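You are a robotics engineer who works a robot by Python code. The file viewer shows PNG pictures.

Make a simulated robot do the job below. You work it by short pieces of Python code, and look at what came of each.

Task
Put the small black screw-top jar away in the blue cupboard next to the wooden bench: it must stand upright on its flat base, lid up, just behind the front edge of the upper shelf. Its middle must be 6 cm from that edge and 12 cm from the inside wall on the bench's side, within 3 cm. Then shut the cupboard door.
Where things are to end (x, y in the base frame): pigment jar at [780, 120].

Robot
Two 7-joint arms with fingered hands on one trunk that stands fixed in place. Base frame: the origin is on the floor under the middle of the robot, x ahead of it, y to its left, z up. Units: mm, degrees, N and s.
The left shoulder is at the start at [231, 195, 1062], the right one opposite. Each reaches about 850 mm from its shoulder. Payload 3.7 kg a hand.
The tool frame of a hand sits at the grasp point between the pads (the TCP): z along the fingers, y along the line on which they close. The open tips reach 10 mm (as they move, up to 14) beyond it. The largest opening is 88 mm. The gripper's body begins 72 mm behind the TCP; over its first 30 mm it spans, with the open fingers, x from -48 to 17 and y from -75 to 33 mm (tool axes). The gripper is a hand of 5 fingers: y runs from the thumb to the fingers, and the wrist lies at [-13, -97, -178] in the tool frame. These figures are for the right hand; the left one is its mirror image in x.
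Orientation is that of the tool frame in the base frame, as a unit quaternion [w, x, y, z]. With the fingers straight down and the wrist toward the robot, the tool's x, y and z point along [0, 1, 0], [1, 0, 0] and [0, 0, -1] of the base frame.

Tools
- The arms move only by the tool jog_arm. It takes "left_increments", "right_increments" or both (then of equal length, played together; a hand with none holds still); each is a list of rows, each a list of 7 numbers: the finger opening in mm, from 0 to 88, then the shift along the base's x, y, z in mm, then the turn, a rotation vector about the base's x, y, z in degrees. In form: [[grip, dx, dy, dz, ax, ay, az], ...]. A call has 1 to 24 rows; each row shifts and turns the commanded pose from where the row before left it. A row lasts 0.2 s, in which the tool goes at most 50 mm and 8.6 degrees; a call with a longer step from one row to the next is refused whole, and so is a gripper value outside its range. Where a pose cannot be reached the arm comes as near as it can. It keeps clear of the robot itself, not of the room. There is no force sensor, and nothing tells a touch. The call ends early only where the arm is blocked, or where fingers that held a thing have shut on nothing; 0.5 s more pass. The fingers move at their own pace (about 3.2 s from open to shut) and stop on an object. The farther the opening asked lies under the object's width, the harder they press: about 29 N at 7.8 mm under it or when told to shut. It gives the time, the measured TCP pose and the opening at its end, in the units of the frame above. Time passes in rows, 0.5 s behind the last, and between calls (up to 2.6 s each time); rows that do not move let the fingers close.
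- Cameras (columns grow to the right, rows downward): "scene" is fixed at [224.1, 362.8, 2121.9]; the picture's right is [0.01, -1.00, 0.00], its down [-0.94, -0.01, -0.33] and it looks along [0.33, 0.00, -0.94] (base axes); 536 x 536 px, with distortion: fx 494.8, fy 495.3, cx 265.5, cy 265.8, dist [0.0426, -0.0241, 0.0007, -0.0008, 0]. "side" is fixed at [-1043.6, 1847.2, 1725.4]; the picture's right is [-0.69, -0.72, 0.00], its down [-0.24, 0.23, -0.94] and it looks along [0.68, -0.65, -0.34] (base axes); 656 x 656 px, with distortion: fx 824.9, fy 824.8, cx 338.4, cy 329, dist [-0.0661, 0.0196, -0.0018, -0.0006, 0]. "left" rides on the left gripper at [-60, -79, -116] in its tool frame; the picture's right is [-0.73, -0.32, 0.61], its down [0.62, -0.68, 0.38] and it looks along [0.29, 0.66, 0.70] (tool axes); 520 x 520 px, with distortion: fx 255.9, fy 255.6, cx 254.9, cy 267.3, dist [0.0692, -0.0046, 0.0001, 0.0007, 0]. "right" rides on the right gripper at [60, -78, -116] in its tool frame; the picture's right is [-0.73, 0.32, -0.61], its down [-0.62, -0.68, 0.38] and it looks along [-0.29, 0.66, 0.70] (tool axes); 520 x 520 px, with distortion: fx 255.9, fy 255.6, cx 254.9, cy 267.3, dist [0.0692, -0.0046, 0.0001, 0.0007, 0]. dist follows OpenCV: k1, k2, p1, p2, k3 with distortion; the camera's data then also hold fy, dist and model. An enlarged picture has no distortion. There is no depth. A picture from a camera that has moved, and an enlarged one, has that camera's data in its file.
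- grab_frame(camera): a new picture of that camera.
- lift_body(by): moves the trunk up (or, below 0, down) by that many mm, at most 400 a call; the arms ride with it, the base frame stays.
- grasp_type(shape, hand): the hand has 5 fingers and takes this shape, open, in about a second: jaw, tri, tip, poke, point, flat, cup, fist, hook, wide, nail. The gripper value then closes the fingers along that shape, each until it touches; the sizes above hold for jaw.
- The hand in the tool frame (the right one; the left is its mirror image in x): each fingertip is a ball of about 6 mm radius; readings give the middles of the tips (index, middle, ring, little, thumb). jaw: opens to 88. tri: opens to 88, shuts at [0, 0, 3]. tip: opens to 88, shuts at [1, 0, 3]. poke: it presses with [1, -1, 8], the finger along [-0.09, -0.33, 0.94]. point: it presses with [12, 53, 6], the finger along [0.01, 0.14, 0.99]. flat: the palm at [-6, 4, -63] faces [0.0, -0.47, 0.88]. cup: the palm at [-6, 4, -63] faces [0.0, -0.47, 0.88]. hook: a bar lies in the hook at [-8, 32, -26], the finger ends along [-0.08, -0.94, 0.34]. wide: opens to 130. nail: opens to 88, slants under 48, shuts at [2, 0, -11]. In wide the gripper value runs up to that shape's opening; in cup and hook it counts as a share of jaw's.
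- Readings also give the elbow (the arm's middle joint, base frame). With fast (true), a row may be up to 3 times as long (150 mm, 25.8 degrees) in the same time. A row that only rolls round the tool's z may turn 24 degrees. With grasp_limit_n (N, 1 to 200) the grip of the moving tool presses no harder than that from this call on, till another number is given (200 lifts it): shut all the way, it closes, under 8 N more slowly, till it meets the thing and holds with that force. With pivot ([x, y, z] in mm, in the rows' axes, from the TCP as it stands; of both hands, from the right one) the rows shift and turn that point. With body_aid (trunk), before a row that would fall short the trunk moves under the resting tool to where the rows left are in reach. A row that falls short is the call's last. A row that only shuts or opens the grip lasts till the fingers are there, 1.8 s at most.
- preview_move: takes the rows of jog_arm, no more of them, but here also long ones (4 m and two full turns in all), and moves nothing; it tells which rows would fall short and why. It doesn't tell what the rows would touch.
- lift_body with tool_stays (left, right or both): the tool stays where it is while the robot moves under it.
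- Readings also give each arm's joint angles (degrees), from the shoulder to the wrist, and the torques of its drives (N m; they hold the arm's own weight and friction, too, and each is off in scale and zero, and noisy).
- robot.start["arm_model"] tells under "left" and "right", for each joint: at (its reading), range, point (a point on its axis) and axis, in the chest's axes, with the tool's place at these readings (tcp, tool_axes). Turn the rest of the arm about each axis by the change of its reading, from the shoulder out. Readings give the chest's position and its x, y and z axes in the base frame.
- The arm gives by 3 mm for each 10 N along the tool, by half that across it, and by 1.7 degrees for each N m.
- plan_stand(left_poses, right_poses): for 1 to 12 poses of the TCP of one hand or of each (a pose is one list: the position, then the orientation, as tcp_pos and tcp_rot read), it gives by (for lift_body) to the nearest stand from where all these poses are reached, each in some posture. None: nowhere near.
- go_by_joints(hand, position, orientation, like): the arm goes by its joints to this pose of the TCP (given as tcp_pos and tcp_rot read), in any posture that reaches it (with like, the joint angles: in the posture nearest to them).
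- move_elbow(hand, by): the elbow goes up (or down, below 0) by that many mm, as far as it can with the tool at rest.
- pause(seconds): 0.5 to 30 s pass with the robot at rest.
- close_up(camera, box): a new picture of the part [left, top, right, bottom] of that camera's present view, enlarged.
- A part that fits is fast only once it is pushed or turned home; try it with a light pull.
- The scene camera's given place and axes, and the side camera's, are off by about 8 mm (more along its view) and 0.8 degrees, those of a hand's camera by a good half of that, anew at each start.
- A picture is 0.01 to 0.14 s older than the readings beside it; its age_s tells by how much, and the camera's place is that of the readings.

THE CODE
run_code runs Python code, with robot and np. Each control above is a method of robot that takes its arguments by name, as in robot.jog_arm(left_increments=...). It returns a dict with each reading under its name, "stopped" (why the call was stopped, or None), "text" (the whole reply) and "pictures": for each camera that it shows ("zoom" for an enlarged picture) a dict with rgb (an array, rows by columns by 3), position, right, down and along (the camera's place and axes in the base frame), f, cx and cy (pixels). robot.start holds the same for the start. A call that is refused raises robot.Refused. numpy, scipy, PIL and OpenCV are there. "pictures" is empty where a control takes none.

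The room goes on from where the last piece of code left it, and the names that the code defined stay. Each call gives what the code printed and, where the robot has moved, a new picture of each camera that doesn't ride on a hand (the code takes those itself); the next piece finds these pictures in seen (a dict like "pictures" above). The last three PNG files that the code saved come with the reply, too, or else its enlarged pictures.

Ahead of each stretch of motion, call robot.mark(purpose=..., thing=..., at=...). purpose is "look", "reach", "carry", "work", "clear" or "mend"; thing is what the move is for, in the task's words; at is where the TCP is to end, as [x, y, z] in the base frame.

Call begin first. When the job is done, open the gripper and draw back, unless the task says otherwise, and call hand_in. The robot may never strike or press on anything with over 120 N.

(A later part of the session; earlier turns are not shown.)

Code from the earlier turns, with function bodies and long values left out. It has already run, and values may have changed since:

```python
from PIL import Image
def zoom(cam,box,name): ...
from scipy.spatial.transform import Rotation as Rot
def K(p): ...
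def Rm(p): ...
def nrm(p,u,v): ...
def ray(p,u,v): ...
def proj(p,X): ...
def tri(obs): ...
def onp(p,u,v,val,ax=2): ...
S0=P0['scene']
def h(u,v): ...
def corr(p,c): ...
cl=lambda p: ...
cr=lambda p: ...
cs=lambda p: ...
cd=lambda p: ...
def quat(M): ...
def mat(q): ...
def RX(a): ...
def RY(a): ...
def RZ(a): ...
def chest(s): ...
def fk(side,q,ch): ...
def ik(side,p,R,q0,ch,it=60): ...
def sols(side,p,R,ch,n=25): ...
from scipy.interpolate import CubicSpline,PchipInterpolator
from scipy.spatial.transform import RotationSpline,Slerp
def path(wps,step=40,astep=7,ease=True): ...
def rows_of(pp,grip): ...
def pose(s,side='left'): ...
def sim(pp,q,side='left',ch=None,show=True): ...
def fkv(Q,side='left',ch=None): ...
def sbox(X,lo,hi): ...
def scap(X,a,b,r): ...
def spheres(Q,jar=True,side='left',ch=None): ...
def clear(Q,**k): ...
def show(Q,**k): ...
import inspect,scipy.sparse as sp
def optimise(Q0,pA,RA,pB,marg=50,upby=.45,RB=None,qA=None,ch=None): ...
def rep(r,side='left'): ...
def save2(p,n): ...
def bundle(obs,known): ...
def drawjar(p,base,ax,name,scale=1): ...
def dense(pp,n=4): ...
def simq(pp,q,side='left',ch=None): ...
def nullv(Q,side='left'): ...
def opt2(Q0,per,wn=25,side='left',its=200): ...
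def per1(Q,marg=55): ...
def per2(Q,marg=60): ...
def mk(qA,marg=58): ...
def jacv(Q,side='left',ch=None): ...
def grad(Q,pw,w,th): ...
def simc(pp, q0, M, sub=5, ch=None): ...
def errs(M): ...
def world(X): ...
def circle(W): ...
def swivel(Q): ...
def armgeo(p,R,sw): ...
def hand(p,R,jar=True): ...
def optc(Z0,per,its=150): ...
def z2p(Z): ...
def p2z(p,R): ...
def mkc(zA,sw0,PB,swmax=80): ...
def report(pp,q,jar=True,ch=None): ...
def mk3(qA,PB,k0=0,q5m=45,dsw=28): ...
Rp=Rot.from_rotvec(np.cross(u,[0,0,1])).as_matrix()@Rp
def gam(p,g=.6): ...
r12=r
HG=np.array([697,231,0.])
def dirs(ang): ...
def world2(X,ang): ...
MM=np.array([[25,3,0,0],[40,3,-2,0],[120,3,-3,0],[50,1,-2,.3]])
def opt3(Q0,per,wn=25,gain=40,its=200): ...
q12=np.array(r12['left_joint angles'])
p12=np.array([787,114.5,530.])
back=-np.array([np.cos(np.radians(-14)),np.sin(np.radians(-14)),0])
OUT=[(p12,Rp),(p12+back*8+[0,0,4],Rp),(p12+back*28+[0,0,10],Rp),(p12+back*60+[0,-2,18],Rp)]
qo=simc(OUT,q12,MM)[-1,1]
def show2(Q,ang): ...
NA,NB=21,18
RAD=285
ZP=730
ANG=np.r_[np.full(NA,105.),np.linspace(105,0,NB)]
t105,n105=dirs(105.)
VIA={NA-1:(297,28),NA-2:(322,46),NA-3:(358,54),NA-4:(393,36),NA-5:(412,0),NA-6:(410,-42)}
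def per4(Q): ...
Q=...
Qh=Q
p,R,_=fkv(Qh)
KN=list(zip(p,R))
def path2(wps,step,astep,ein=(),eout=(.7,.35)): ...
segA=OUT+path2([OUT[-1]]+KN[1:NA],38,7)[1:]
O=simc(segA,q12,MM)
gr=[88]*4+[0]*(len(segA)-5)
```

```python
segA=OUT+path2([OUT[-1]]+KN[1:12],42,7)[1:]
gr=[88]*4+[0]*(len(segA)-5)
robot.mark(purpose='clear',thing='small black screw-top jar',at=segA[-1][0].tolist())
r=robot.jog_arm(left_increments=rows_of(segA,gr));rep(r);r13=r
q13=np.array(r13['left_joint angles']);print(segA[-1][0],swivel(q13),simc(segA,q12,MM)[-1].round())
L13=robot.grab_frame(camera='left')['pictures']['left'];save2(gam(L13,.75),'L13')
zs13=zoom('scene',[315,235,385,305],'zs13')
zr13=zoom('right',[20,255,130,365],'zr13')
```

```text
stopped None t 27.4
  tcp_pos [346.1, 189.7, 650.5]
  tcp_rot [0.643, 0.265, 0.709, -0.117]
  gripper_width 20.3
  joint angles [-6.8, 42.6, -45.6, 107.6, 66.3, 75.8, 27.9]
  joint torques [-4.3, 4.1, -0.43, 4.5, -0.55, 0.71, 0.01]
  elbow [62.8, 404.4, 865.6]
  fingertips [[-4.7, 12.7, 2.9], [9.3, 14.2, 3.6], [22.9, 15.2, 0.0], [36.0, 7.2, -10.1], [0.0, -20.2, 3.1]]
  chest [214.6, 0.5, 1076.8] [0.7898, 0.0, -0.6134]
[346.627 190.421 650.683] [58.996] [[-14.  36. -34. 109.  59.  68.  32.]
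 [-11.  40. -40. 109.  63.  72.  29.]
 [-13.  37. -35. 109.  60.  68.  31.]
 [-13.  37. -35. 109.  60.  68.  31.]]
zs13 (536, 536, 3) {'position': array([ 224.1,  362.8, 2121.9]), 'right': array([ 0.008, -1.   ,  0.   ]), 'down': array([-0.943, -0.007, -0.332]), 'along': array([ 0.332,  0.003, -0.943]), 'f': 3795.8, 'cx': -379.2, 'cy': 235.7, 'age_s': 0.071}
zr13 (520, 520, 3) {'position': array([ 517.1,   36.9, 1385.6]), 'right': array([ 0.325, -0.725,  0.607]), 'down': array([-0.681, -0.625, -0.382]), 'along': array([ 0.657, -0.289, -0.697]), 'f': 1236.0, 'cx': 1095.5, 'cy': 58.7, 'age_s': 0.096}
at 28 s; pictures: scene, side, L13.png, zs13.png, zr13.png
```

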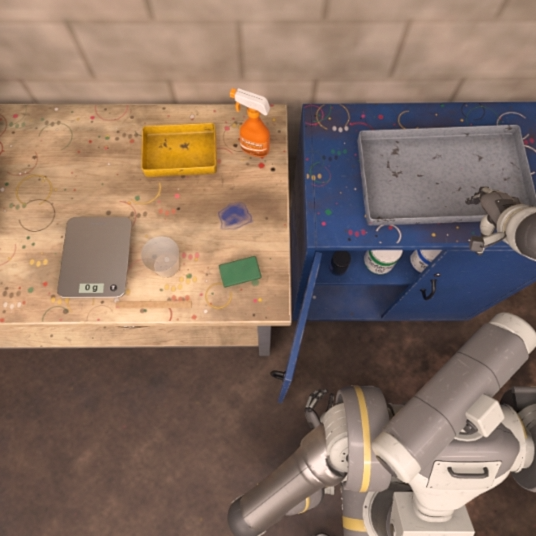

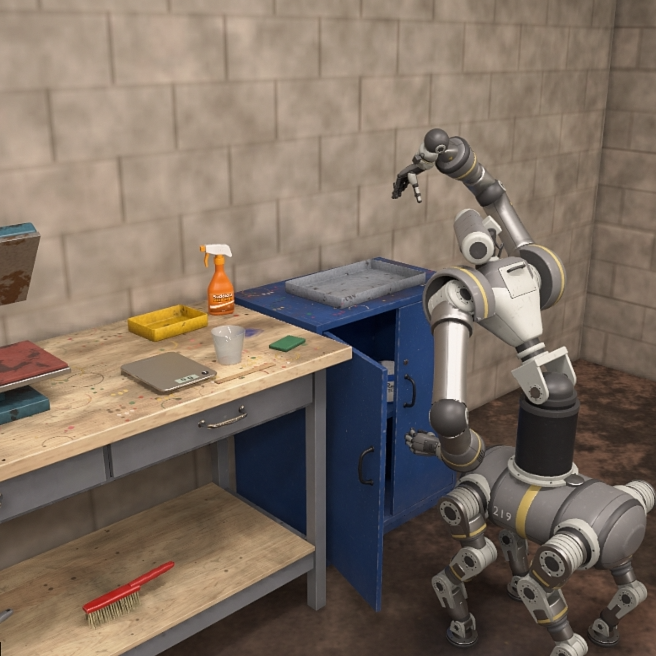

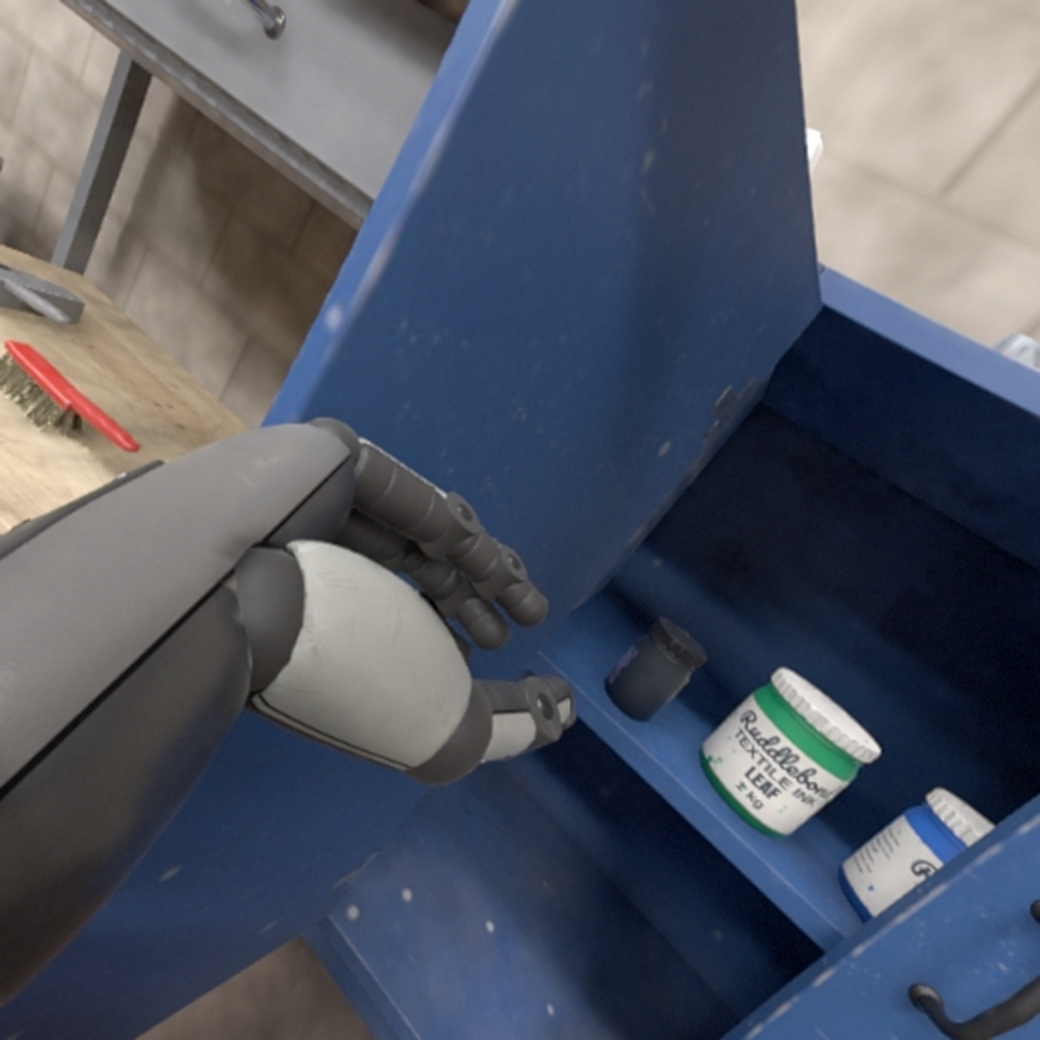

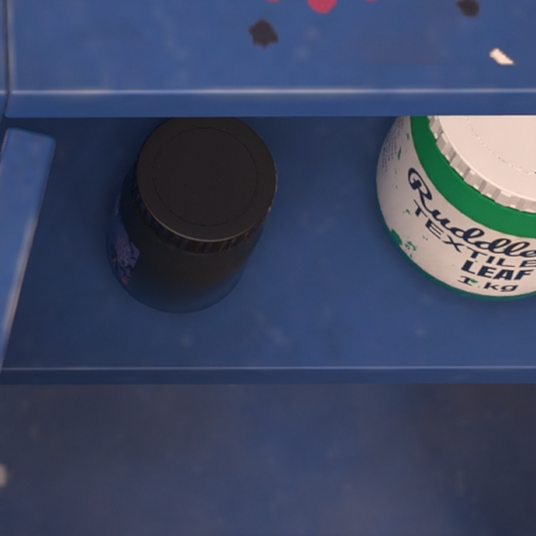

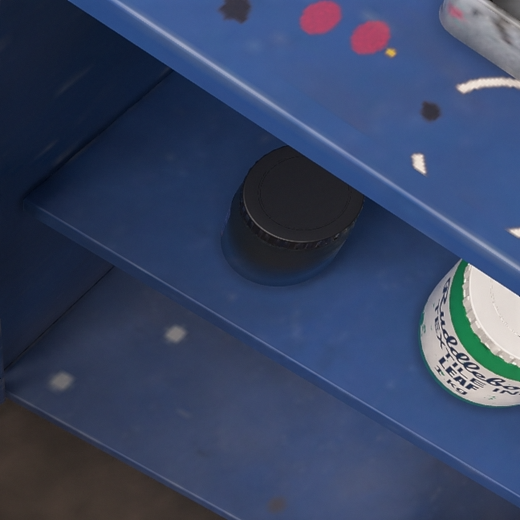

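```python
a=onp(cs(zs13),207,177,582);e=onp(cs(zs13),170,368,483);print('scene',a,'from edge',a[0]-e[0])
a=onp(cr(zr13),303,193,582);e=onp(cr(zr13),27,203,483);print('right cam',a,'corner',e,a-e)
print('door edge by hand cam',onp(cl(L13),*h(420,190),362,0),onp(cl(L13),*h(375,200),365,0))
segB=path2([pose(r13)]+KN[12:NA],40,7,ein=(.35,.7),eout=(.7,.5))
segC=path2(KN[NA-1:-1],27,5,ein=(.45,.4,.5,.75),eout=(.7,.4))
print(len(segB)-1,len(segC)-1)
def doorang(p):
    d=p-HG;return min(105,(-90-np.degrees(np.arctan2(d[1],d[0])))%360-2)
full=segB+segC[1:]+KN[-1:]
O=simc(full,q13,MM)
for i in range(len(full)):
    ang=105. if i<len(segB) else doorang(full[i][0])
    X,r_,pp_,RR_,pts=spheres(O[i],jar=False);W=world2(X,np.full(4,ang))
    print(i,round(ang),p2z(*full[i]).round(),O[i,1].round(),'sw',swivel(O[i]).round(),'door arm',(W['door']-r_)[:,:11].min(1).round(),'hand',(W['door']-r_)[:,11:].min().round(),min((float((v-r_).min().round()),k) for k,v in W.items() if k!='door'))
print(robot.preview_move(left_increments=rows_of(segB+segC[2::2]+KN[-1:],0)[:24])['text'])
```

```text
scene [783.263 116.075 582.   ] from edge 54.591199596373826
right cam [781.658 114.847 582.   ] corner [726.263 226.772 483.   ] [  55.396 -111.926   99.   ]
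door edge by hand cam [362.   301.81 731.2 ] [365.    318.056 721.727]
10 23
0 105 [346. 190. 650. -35. -13.  10.] [ -7.  43. -46. 108.  66.  76.  28.] sw [59. 59. 59. 59.] door arm [175. 175. 175. 175.] hand 55.0 (51.0, 'hip')
1 105 [335. 198. 651. -36. -13.  11.] [ -9.  43. -44. 107.  64.  76.  30.] sw [59. 58. 55. 58.] door arm [177. 178. 181. 178.] hand 55.0 (54.0, 'hip')
2 105 [315. 218. 652. -39. -13.  13.] [-13.  46. -42. 105.  60.  78.  34.] sw [59. 58. 54. 58.] door arm [180. 180. 185. 181.] hand 57.0 (59.0, 'hip')
3 105 [295. 252. 653. -44. -13.  16.] [-15.  50. -39. 101.  56.  82.  40.] sw [61. 60. 54. 59.] door arm [180. 182. 188. 183.] hand 54.0 (78.0, 'hip')
4 105 [290. 291. 655. -50. -13.  19.] [-17.  55. -36.  96.  53.  85.  46.] sw [62. 61. 53. 60.] door arm [180. 181. 188. 182.] hand 58.0 (85.0, 'handle')
5 105 [297. 330. 661. -54. -12.  22.] [-18.  59. -33.  92.  52.  87.  51.] sw [64. 62. 52. 62.] door arm [179. 180. 188. 181.] hand 56.0 (85.0, 'handle')
6 105 [320. 362. 670. -59. -12.  25.] [-18.  64. -30.  89.  50.  87.  56.] sw [65. 63. 52. 63.] door arm [177. 178. 187. 178.] hand 51.0 (75.0, 'handle')
7 105 [355. 375. 684. -65. -12.  28.] [-15.  67. -27.  88.  48.  86.  59.] sw [67. 65. 51. 65.] door arm [174. 176. 184. 175.] hand 47.0 (58.0, 'handle')
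8 105 [389. 365. 700. -71. -12.  32.] [-12.  69. -25.  90.  44.  84.  60.] sw [69. 66. 51. 67.] door arm [171. 172. 172. 171.] hand 41.0 (55.0, 'handle')
9 105 [408. 349. 712. -76. -12.  35.] [ -9.  69. -23.  92.  41.  82.  61.] sw [69. 67. 50. 68.] door arm [150. 150. 150. 150.] hand 30.0 (64.0, 'handle')
10 105 [417. 336. 720. -79. -12.  37.] [ -7.  70. -23.  93.  38.  80.  61.] sw [70. 67. 48. 69.] door arm [136. 136. 136. 136.] hand 20.0 (58.0, 'handle')
11 105 [423. 328. 726. -81. -12.  39.] [ -7.  70. -22.  94.  36.  79.  61.] sw [70. 67. 47. 69.] door arm [128. 128. 128. 128.] hand 14.0 (56.0, 'handle')
12 105 [424. 320. 729. -83. -12.  40.] [ -6.  69. -21.  95.  34.  79.  61.] sw [70. 66. 46. 69.] door arm [121. 121. 121. 121.] hand 7.0 (54.0, 'handle')
13 104 [423. 308. 730. -84. -11.  42.] [ -5.  68. -21.  96.  32.  78.  61.] sw [69. 66. 45. 68.] door arm [118. 118. 118. 118.] hand 1.0 (53.0, 'handle')
14 100 [418. 289. 730. -86. -11.  44.] [ -5.  67. -21.  98.  30.  77.  59.] sw [68. 64. 44. 67.] door arm [123. 123. 123. 123.] hand 1.0 (54.0, 'handle')
15 95 [414. 264. 730. -86. -11.  46.] [ -4.  64. -22. 100.  27.  75.  56.] sw [66. 62. 42. 65.] door arm [128. 128. 128. 128.] hand 1.0 (55.0, 'handle')
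16 89 [412. 238. 730. -86. -11.  49.] [ -3.  60. -23. 102.  24.  73.  53.] sw [64. 60. 41. 63.] door arm [132. 132. 132. 132.] hand 1.0 (55.0, 'handle')
17 84 [412. 212. 730. -85. -11.  51.] [ -1.  57. -24. 104.  22.  70.  50.] sw [61. 57. 40. 60.] door arm [135. 135. 135. 135.] hand 1.0 (55.0, 'handle')
18 79 [415. 187. 730. -84. -11.  53.] [  0.  53. -25. 105.  20.  68.  46.] sw [58. 55. 40. 57.] door arm [138. 138. 138. 138.] hand 1.0 (55.0, 'handle')
19 74 [420. 162. 730. -82. -11.  56.] [  2.  48. -26. 107.  19.  65.  43.] sw [56. 52. 39. 55.] door arm [141. 141. 141. 141.] hand 1.0 (55.0, 'handle')
20 69 [428. 137. 730. -80. -11.  58.] [  4.  44. -27. 107.  17.  63.  40.] sw [53. 50. 39. 52.] door arm [143. 143. 143. 143.] hand 0.0 (55.0, 'handle')
21 64 [437. 113. 730. -78. -11.  60.] [  6.  40. -29. 107.  16.  60.  37.] sw [51. 47. 40. 49.] door arm [146. 146. 146. 146.] hand 0.0 (55.0, 'handle')
22 58 [449.  90. 730. -76. -10.  61.] [  8.  35. -30. 107.  15.  58.  33.] sw [48. 45. 40. 47.] door arm [147. 147. 147. 147.] hand 0.0 (55.0, 'handle')
23 53 [463.  68. 730. -73. -10.  63.] [ 10.  31. -31. 106.  14.  56.  29.] sw [46. 43. 40. 44.] door arm [149. 149. 149. 149.] hand -0.0 (56.0, 'handle')
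24 48 [478.  48. 730. -71. -10.  64.] [ 12.  27. -32. 105.  14.  54.  26.] sw [43. 41. 41. 43.] door arm [150. 150. 150. 150.] hand -0.0 (56.0, 'handle')
25 43 [496.  29. 730. -68.  -9.  66.] [ 15.  23. -33. 103.  14.  52.  22.] sw [41. 40. 42. 41.] door arm [150. 150. 150. 150.] hand -0.0 (56.0, 'handle')
26 38 [515.  12. 730. -66.  -9.  67.] [ 18.  20. -34. 101.  14.  50.  18.] sw [38. 38. 43. 41.] door arm [150. 150. 150. 150.] hand -1.0 (55.0, 'handle')
27 33 [535.  -4. 730. -63.  -8.  68.] [ 20.  16. -35.  99.  15.  49.  13.] sw [36. 37. 44. 40.] door arm [151. 151. 151. 151.] hand -1.0 (55.0, 'handle')
28 27 [557. -17. 730. -60.  -7.  69.] [ 23.  13. -36.  96.  17.  48.   9.] sw [34. 36. 45. 40.] door arm [150. 150. 150. 150.] hand -1.0 (54.0, 'hip')
29 22 [580. -29. 730. -57.  -6.  70.] [ 26.  10. -37.  93.  19.  48.   4.] sw [31. 34. 47. 40.] door arm [150. 150. 150. 150.] hand -1.0 (54.0, 'hip')
30 17 [604. -39. 730. -53.  -5.  71.] [ 30.   7. -37.  90.  22.  47.  -2.] sw [29. 34. 48. 40.] door arm [150. 150. 150. 150.] hand -1.0 (54.0, 'hip')
31 12 [629. -46. 730. -50.  -4.  72.] [ 33.   5. -37.  86.  26.  48.  -7.] sw [27. 33. 50. 40.] door arm [149. 149. 149. 149.] hand -2.0 (50.0, 'trunk')
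32 8 [646. -50. 730. -47.  -4.  72.] [ 36.   4. -38.  84.  30.  48. -12.] sw [25. 33. 52. 41.] door arm [149. 149. 149. 149.] hand -2.0 (48.0, 'trunk')
33 6 [656. -51. 730. -46.  -3.  72.] [ 38.   4. -40.  82.  34.  49. -16.] sw [25. 35. 55. 43.] door arm [149. 149. 149. 149.] hand -2.0 (47.0, 'trunk')
34 0 [687. -53. 730. -41.  -2.  73.] [ 42.   1. -40.  78.  38.  50. -22.] sw [22. 34. 54. 43.] door arm [149. 149. 149. 149.] hand -2.0 (43.0, 'trunk')
every row is in reach
left fingertips at the last pose, as now bent (base frame): [[691.0, -58.0, 735.0], [695.0, -45.0, 733.0], [696.0, -30.0, 730.0], [690.0, -17.0, 724.0], [689.0, -57.0, 717.0]]
at 28 s; pictures: scene, side
```

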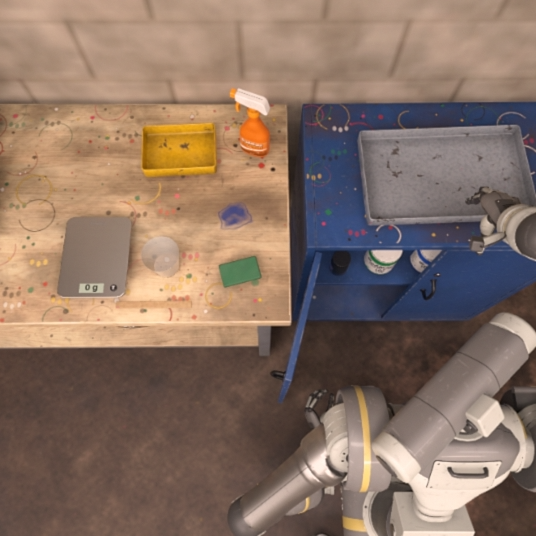

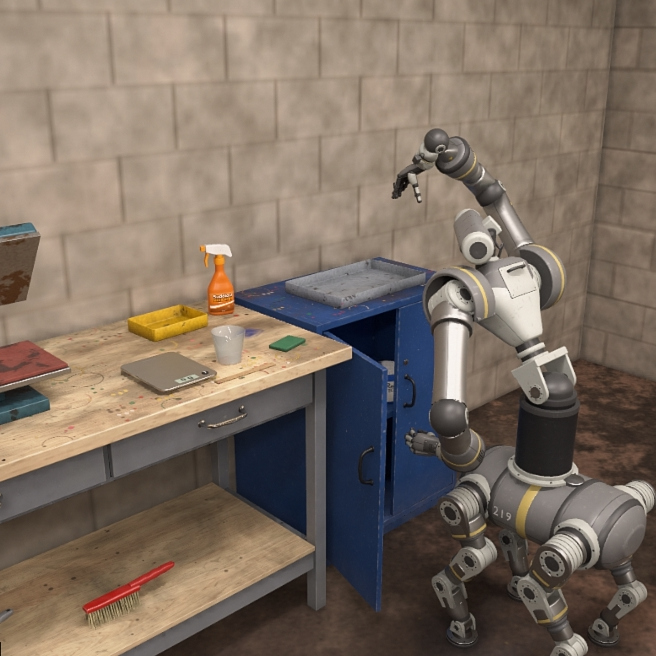

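```python
robot.mark(purpose='reach',thing='cupboard door',at=segB[-1][0].tolist())
r=robot.jog_arm(left_increments=rows_of(segB,0));rep(r);r14=r
q14=np.array(r14['left_joint angles']);print(segB[-1][0],swivel(q14))
L14=robot.grab_frame(camera='left')['pictures']['left'];save2(gam(L14,.75),'L14')
zd14=zoom('side',[320,340,500,520],'zd14')
print(robot.preview_move(left_increments=rows_of(segC+KN[-1:],0))['text'])
```

```text
stopped None t 30.3
  tcp_pos [418.5, 335.9, 720.7]
  tcp_rot [0.653, 0.575, 0.464, -0.165]
  gripper_width 0.2
  joint angles [2.3, 74.4, -37.7, 93.2, 44.4, 84.4, 56.1]
  joint torques [0.47, 11.94, 2.72, 2.02, 0.04, 0.93, -0.01]
  elbow [187.5, 511.8, 960.8]
  fingertips [[-5.7, 2.5, 4.1], [9.1, 2.1, 2.6], [22.6, 2.6, -0.2], [35.2, 3.8, -9.8], [-0.1, -4.8, 2.3]]
  chest [213.9, -0.2, 1075.2] [0.787, 0.0, -0.6169]
[417.177 335.684 719.969] [74.946]
zd14 (656, 656, 3) {'position': array([-1043.6,  1847.2,  1725.4]), 'right': array([-0.694, -0.72 ,  0.   ]), 'down': array([-0.243,  0.234, -0.942]), 'along': array([ 0.678, -0.653, -0.337]), 'f': 2981.1, 'cx': 67.0, 'cy': -39.9, 'age_s': 0.089}
every row is in reach
left fingertips at the last pose, as now bent (base frame): [[690.0, -59.0, 733.0], [694.0, -45.0, 728.0], [695.0, -32.0, 725.0], [690.0, -17.0, 724.0], [689.0, -55.0, 724.0]]
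at 30 s; pictures: scene, side, L14.png, zd14.png
```

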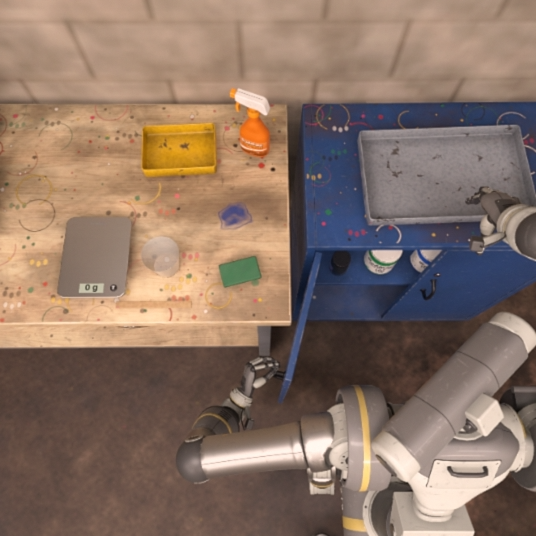

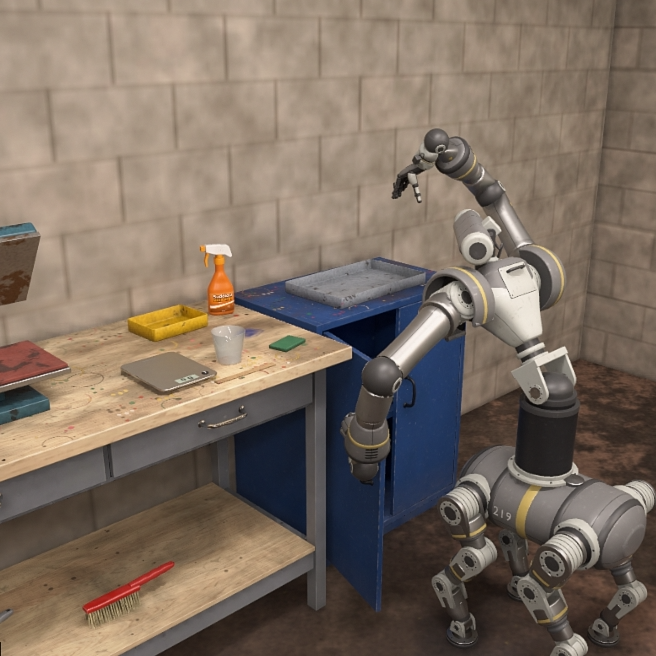

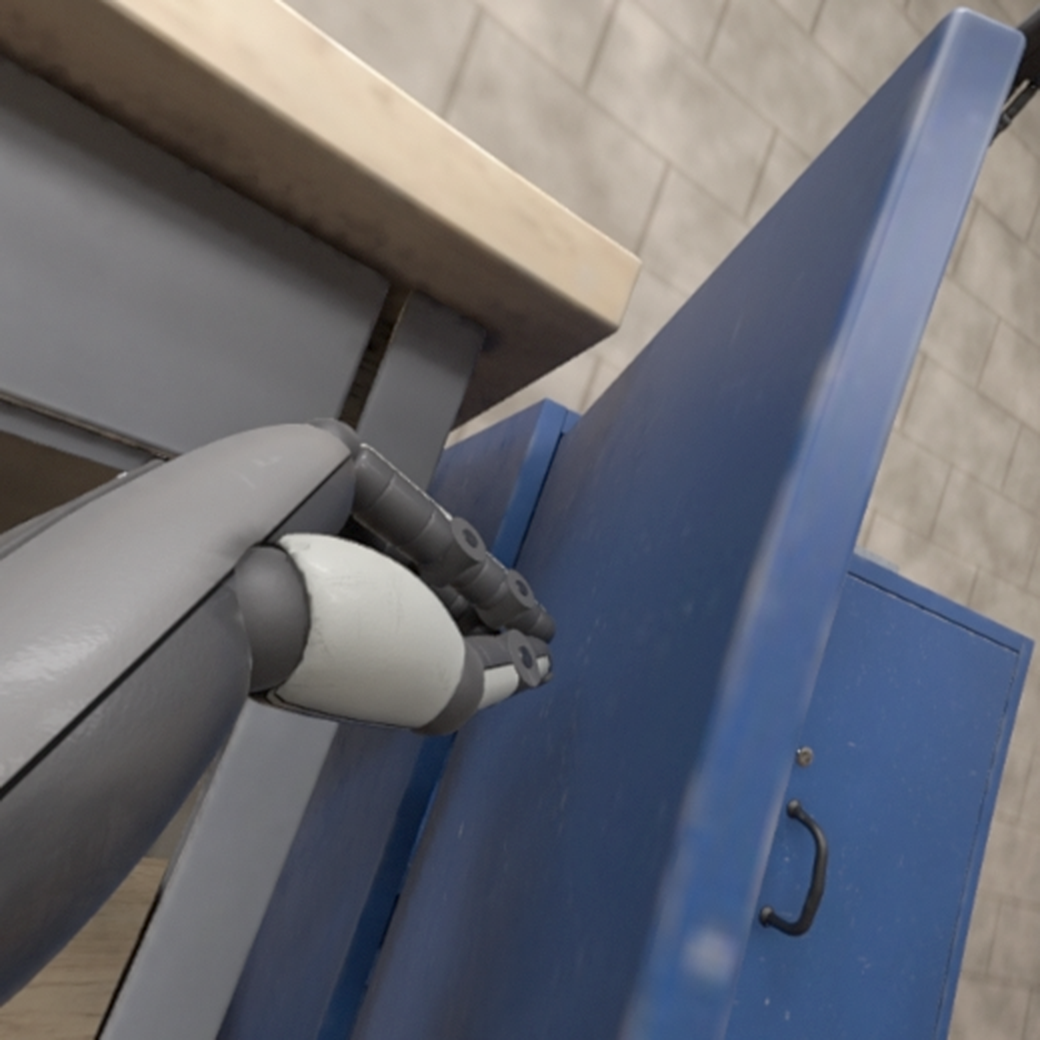

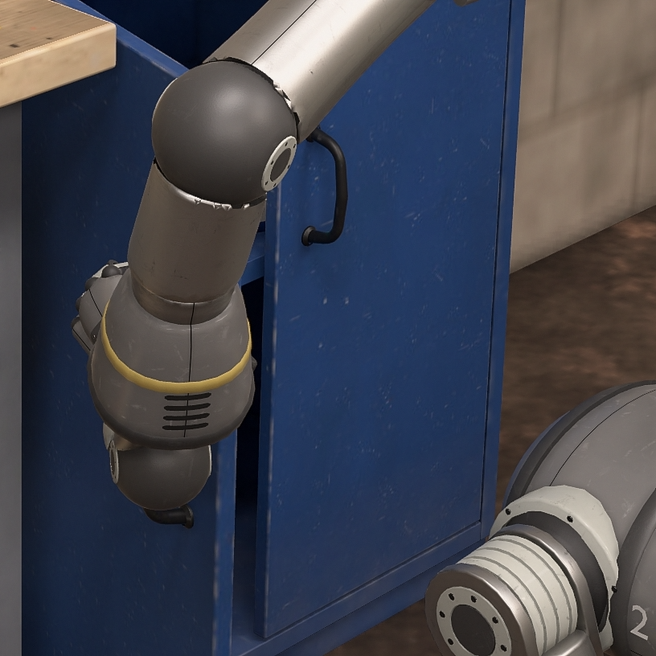

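```python
robot.mark(purpose='work',thing='cupboard door',at=[690,-53,730])
r=robot.jog_arm(left_increments=rows_of(segC,0));rep(r);r15=r
q15=np.array(r15['left_joint angles']);print(segC[-1][0],swivel(q15))
L15=robot.grab_frame(camera='left')['pictures']['left'];save2(gam(L15,.75),'L15')
zs15=zoom('scene',[295,215,475,345],'zs15')
zd15=zoom('side',[305,290,425,410],'zd15')
```

```text
stopped None t 35.4
  tcp_pos [657.0, -51.4, 728.2]
  tcp_rot [0.628, 0.546, 0.479, 0.279]
  gripper_width 0.2
  joint angles [34.8, -1.0, -32.8, 81.0, 21.5, 47.3, -7.6]
  joint torques [6.06, -3.96, -0.41, 7.33, -0.2, 0.63, -0.01]
  elbow [237.7, 174.6, 731.9]
  fingertips [[-5.6, 1.0, 2.9], [9.1, 2.1, 2.6], [22.6, 2.6, -0.2], [35.2, 3.8, -9.8], [2.8, -2.2, -0.2]]
  chest [213.8, -1.0, 1076.6] [0.7893, -0.0001, -0.614]
[656.391 -51.169 729.982] [26.113]
zs15 (536, 536, 3) {'position': array([ 224.1,  362.8, 2121.9]), 'right': array([ 0.008, -1.   ,  0.   ]), 'down': array([-0.943, -0.007, -0.332]), 'along': array([ 0.332,  0.003, -0.943]), 'f': 1482.7, 'cx': -88.3, 'cy': 225.6, 'age_s': 0.099}
zd15 (656, 656, 3) {'position': array([-1043.6,  1847.2,  1725.4]), 'right': array([-0.694, -0.72 ,  0.   ]), 'down': array([-0.243,  0.234, -0.942]), 'along': array([ 0.678, -0.653, -0.337]), 'f': 4503.1, 'cx': 182.4, 'cy': 212.9, 'age_s': 0.075}
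at 35 s; pictures: scene, side, L15.png, zs15.png, zd15.png
```

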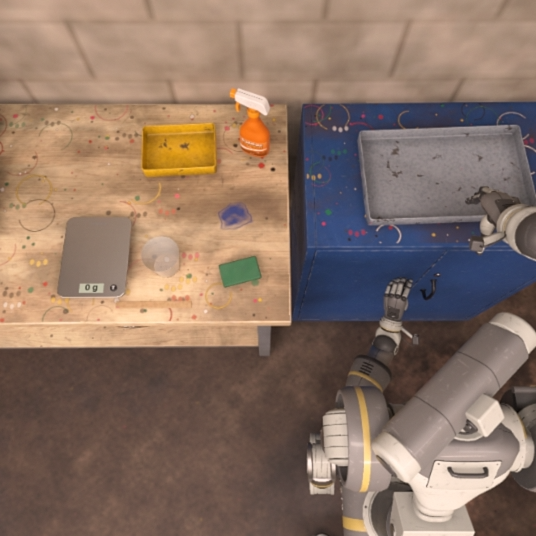

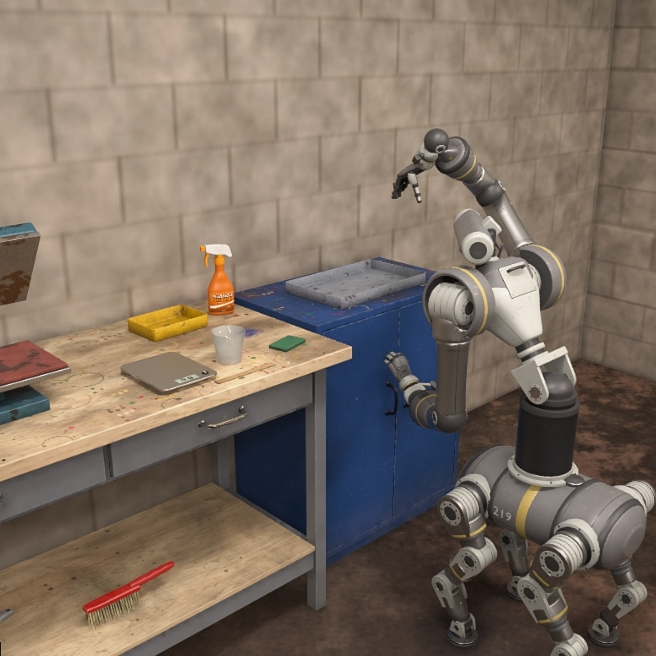

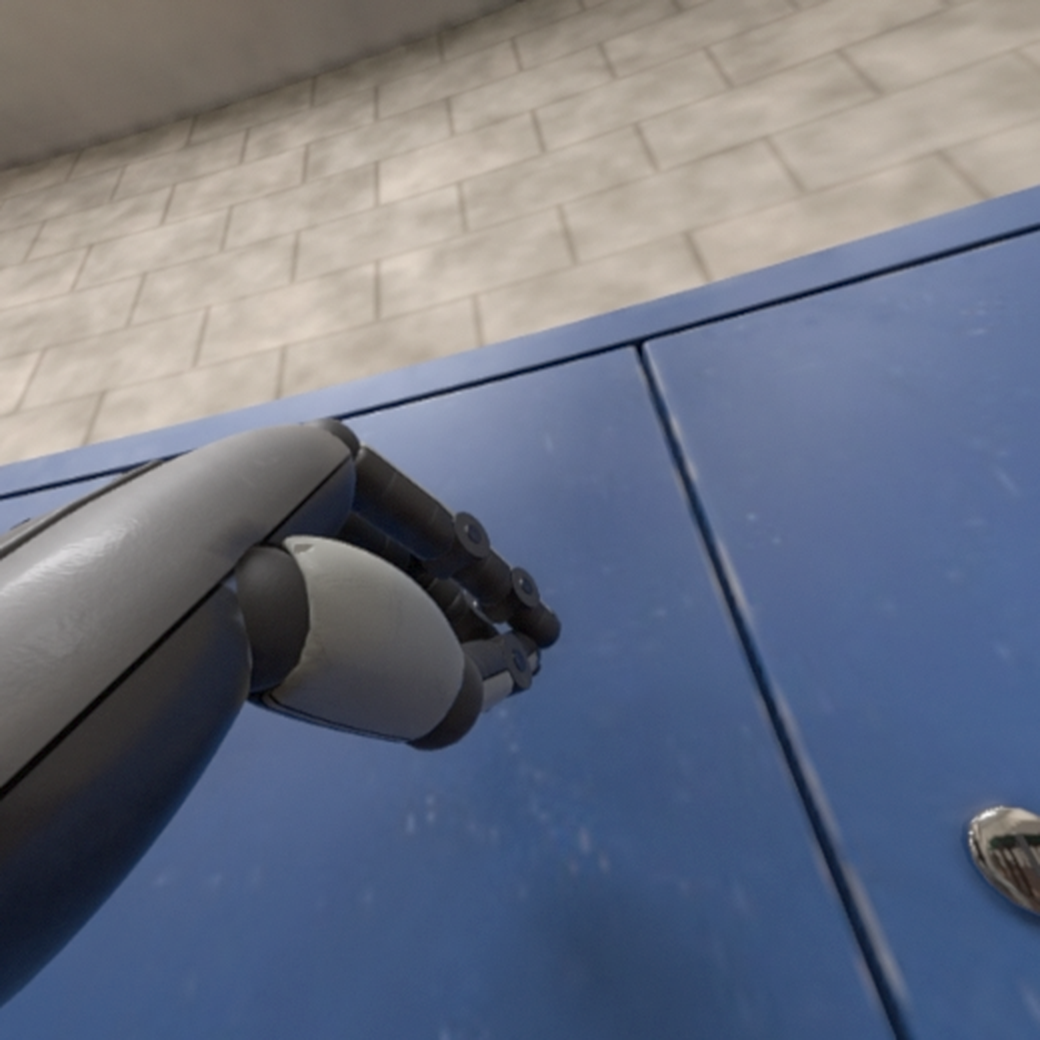

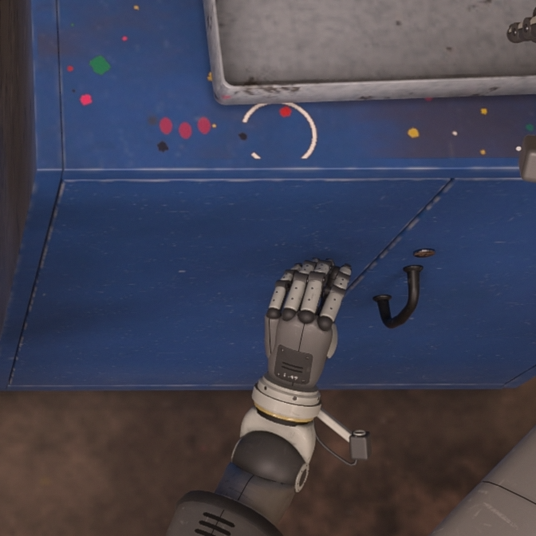

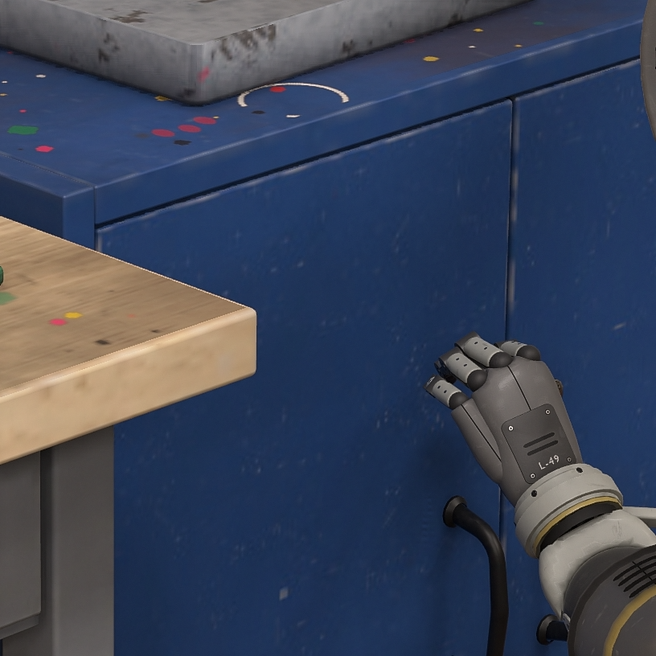

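```python
p15,R15=pose(r15)
seg=path([(p15,R15),(np.array([540,20,725.]),R15)],step=22)
O=simc(seg,q15,MM);X,r_,*_=spheres(O.reshape(-1,7),jar=False);print({k:float((v-r_).min().round()) for k,v in world2(X,np.zeros(len(X))).items()})
t=robot.preview_move(left_increments=rows_of(seg,88))['text'];print(t)
if t.startswith('every'):
    robot.mark(purpose='clear',thing='cupboard door',at=[540,20,725])
    r=robot.jog_arm(left_increments=rows_of(seg,88)+[[88,0,0,0,0,0,0]]);rep(r);r16=r
    za=zoom('scene',[295,215,475,345],'za')
    zb_=zoom('side',[300,300,440,440],'zb')
    S=robot.grab_frame(camera='scene')['pictures']['scene']
    Image.fromarray(np.vstack([S0['rgb'][70:350],S['rgb'][70:350]])).resize((1072,1120),Image.LANCZOS).save('cmp.png')
```

```text
{'bench': 202.0, 'top': 125.0, 'wall': 214.0, 'rdoor': 64.0, 'rhandle': 124.0, 'shelf': 234.0, 'tray': 174.0, 'door': 28.0, 'tub': 157.0, 'rhand': 411.0, 'head': 196.0, 'trunk': 48.0, 'handle': 66.0, 'hip': 46.0, 'jar': 201.0}
every row is in reach
left fingertips at the last pose, as now bent (base frame): [[541.0, 14.0, 728.0], [547.0, 28.0, 724.0], [550.0, 41.0, 721.0], [545.0, 56.0, 719.0], [541.0, 21.0, 723.0]]
stopped None t 37.8
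  tcp_pos [540.3, 20.8, 724.4]
  tcp_rot [0.628, 0.547, 0.479, 0.277]
  gripper_width 82.2
  joint angles [16.2, 12.0, -32.7, 99.3, 22.2, 51.9, -7.5]
  joint torques [1.55, -0.89, -0.21, 6.3, -0.31, 0.86, 0.1]
  elbow [132.2, 250.1, 748.2]
  fingertips [[-5.0, 49.5, 2.0], [7.8, 49.4, 3.7], [22.6, 50.3, 0.1], [36.1, 48.0, -15.7], [-0.2, -51.4, 1.3]]
  chest [214.3, -1.1, 1076.2] [0.7883, 0.0, -0.6152]
za (536, 536, 3) {'position': array([ 224.1,  362.8, 2121.9]), 'right': array([ 0.008, -1.   ,  0.   ]), 'down': array([-0.943, -0.007, -0.332]), 'along': array([ 0.332,  0.003, -0.943]), 'f': 1482.7, 'cx': -88.3, 'cy': 225.6, 'age_s': 0.096}
zb (656, 656, 3) {'position': array([-1043.6,  1847.2,  1725.4]), 'right': array([-0.694, -0.72 ,  0.   ]), 'down': array([-0.243,  0.234, -0.942]), 'along': array([ 0.678, -0.653, -0.337]), 'f': 3854.4, 'cx': 179.7, 'cy': 135.5, 'age_s': 0.099}
at 39 s; pictures: scene, side, za.png, zb.png, cmp.png
```

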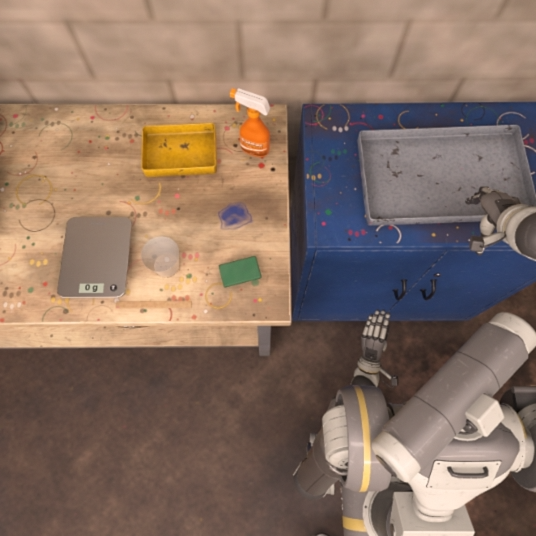

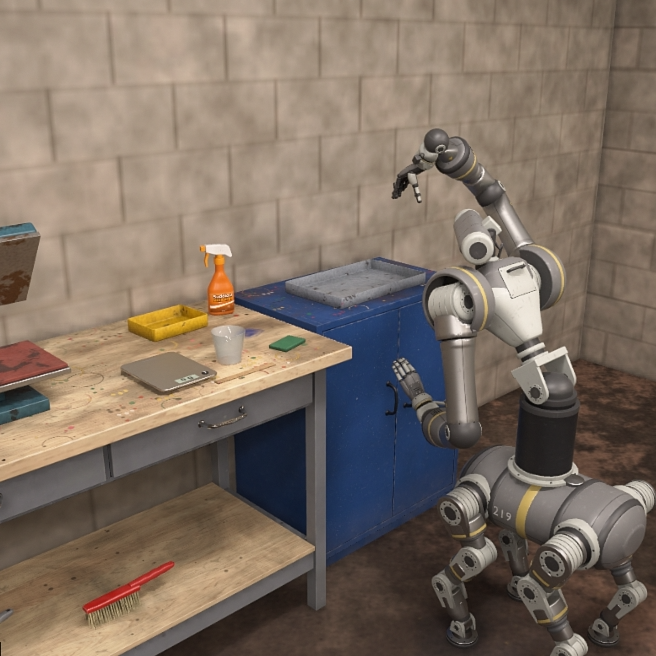

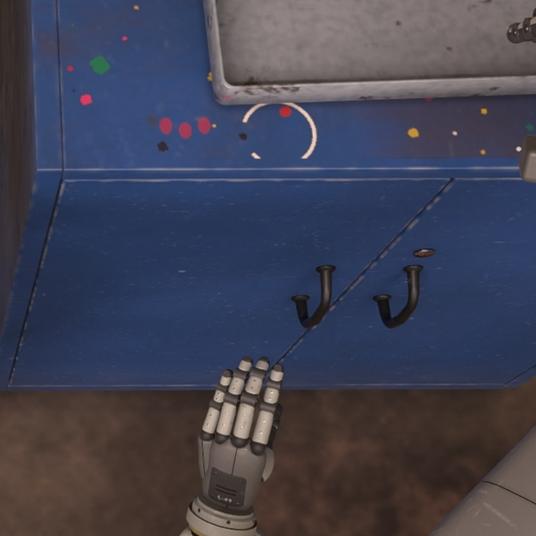

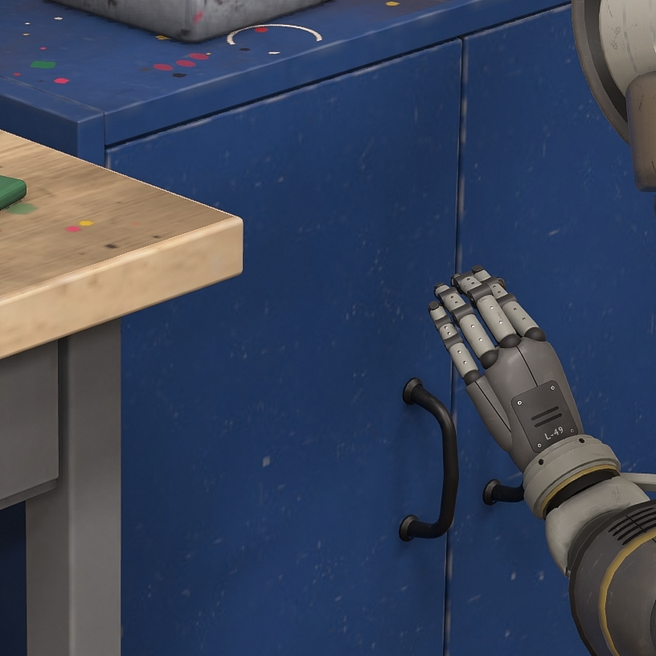

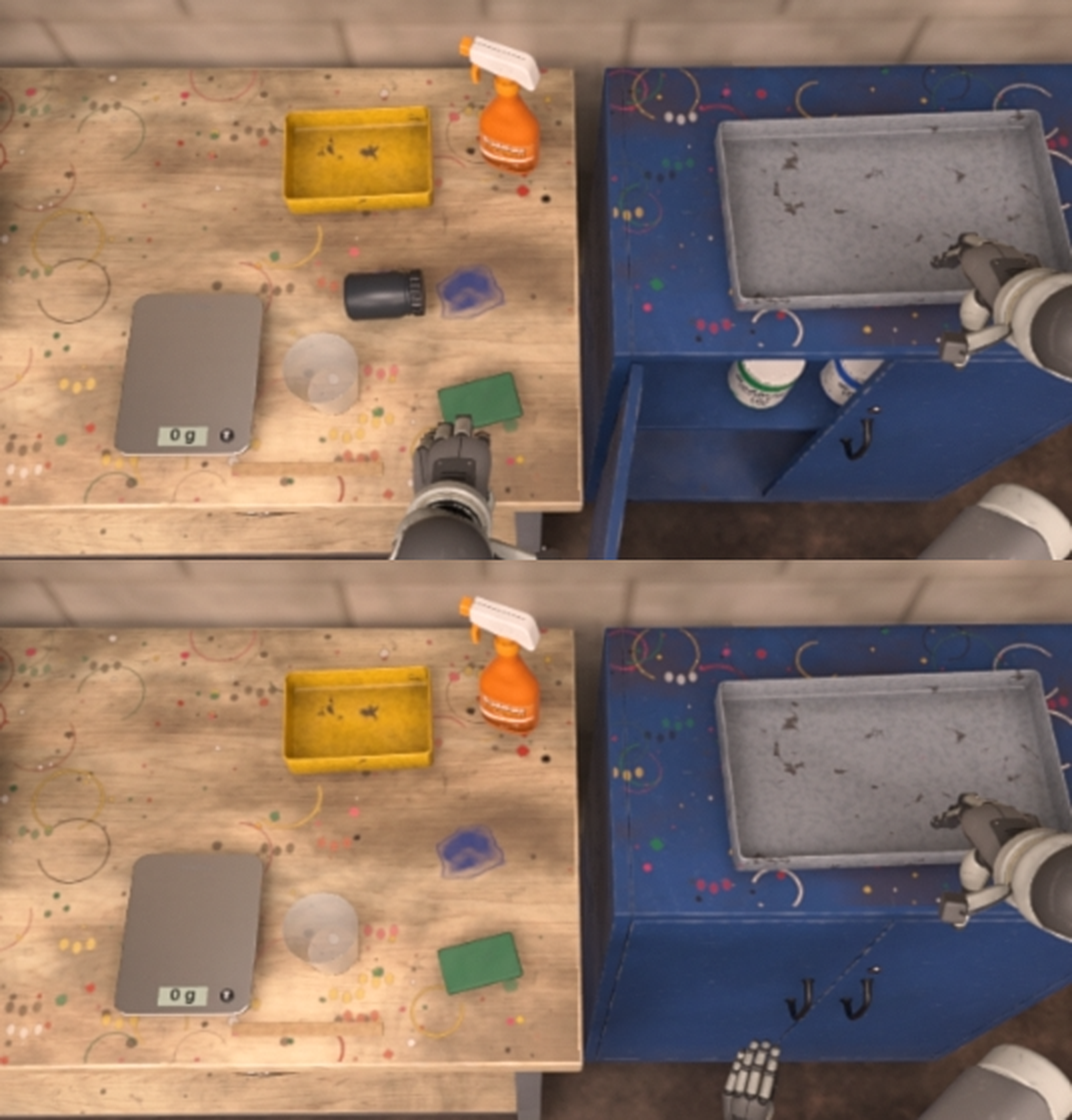

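Request:
hand_in()

```text
Handed in.
```

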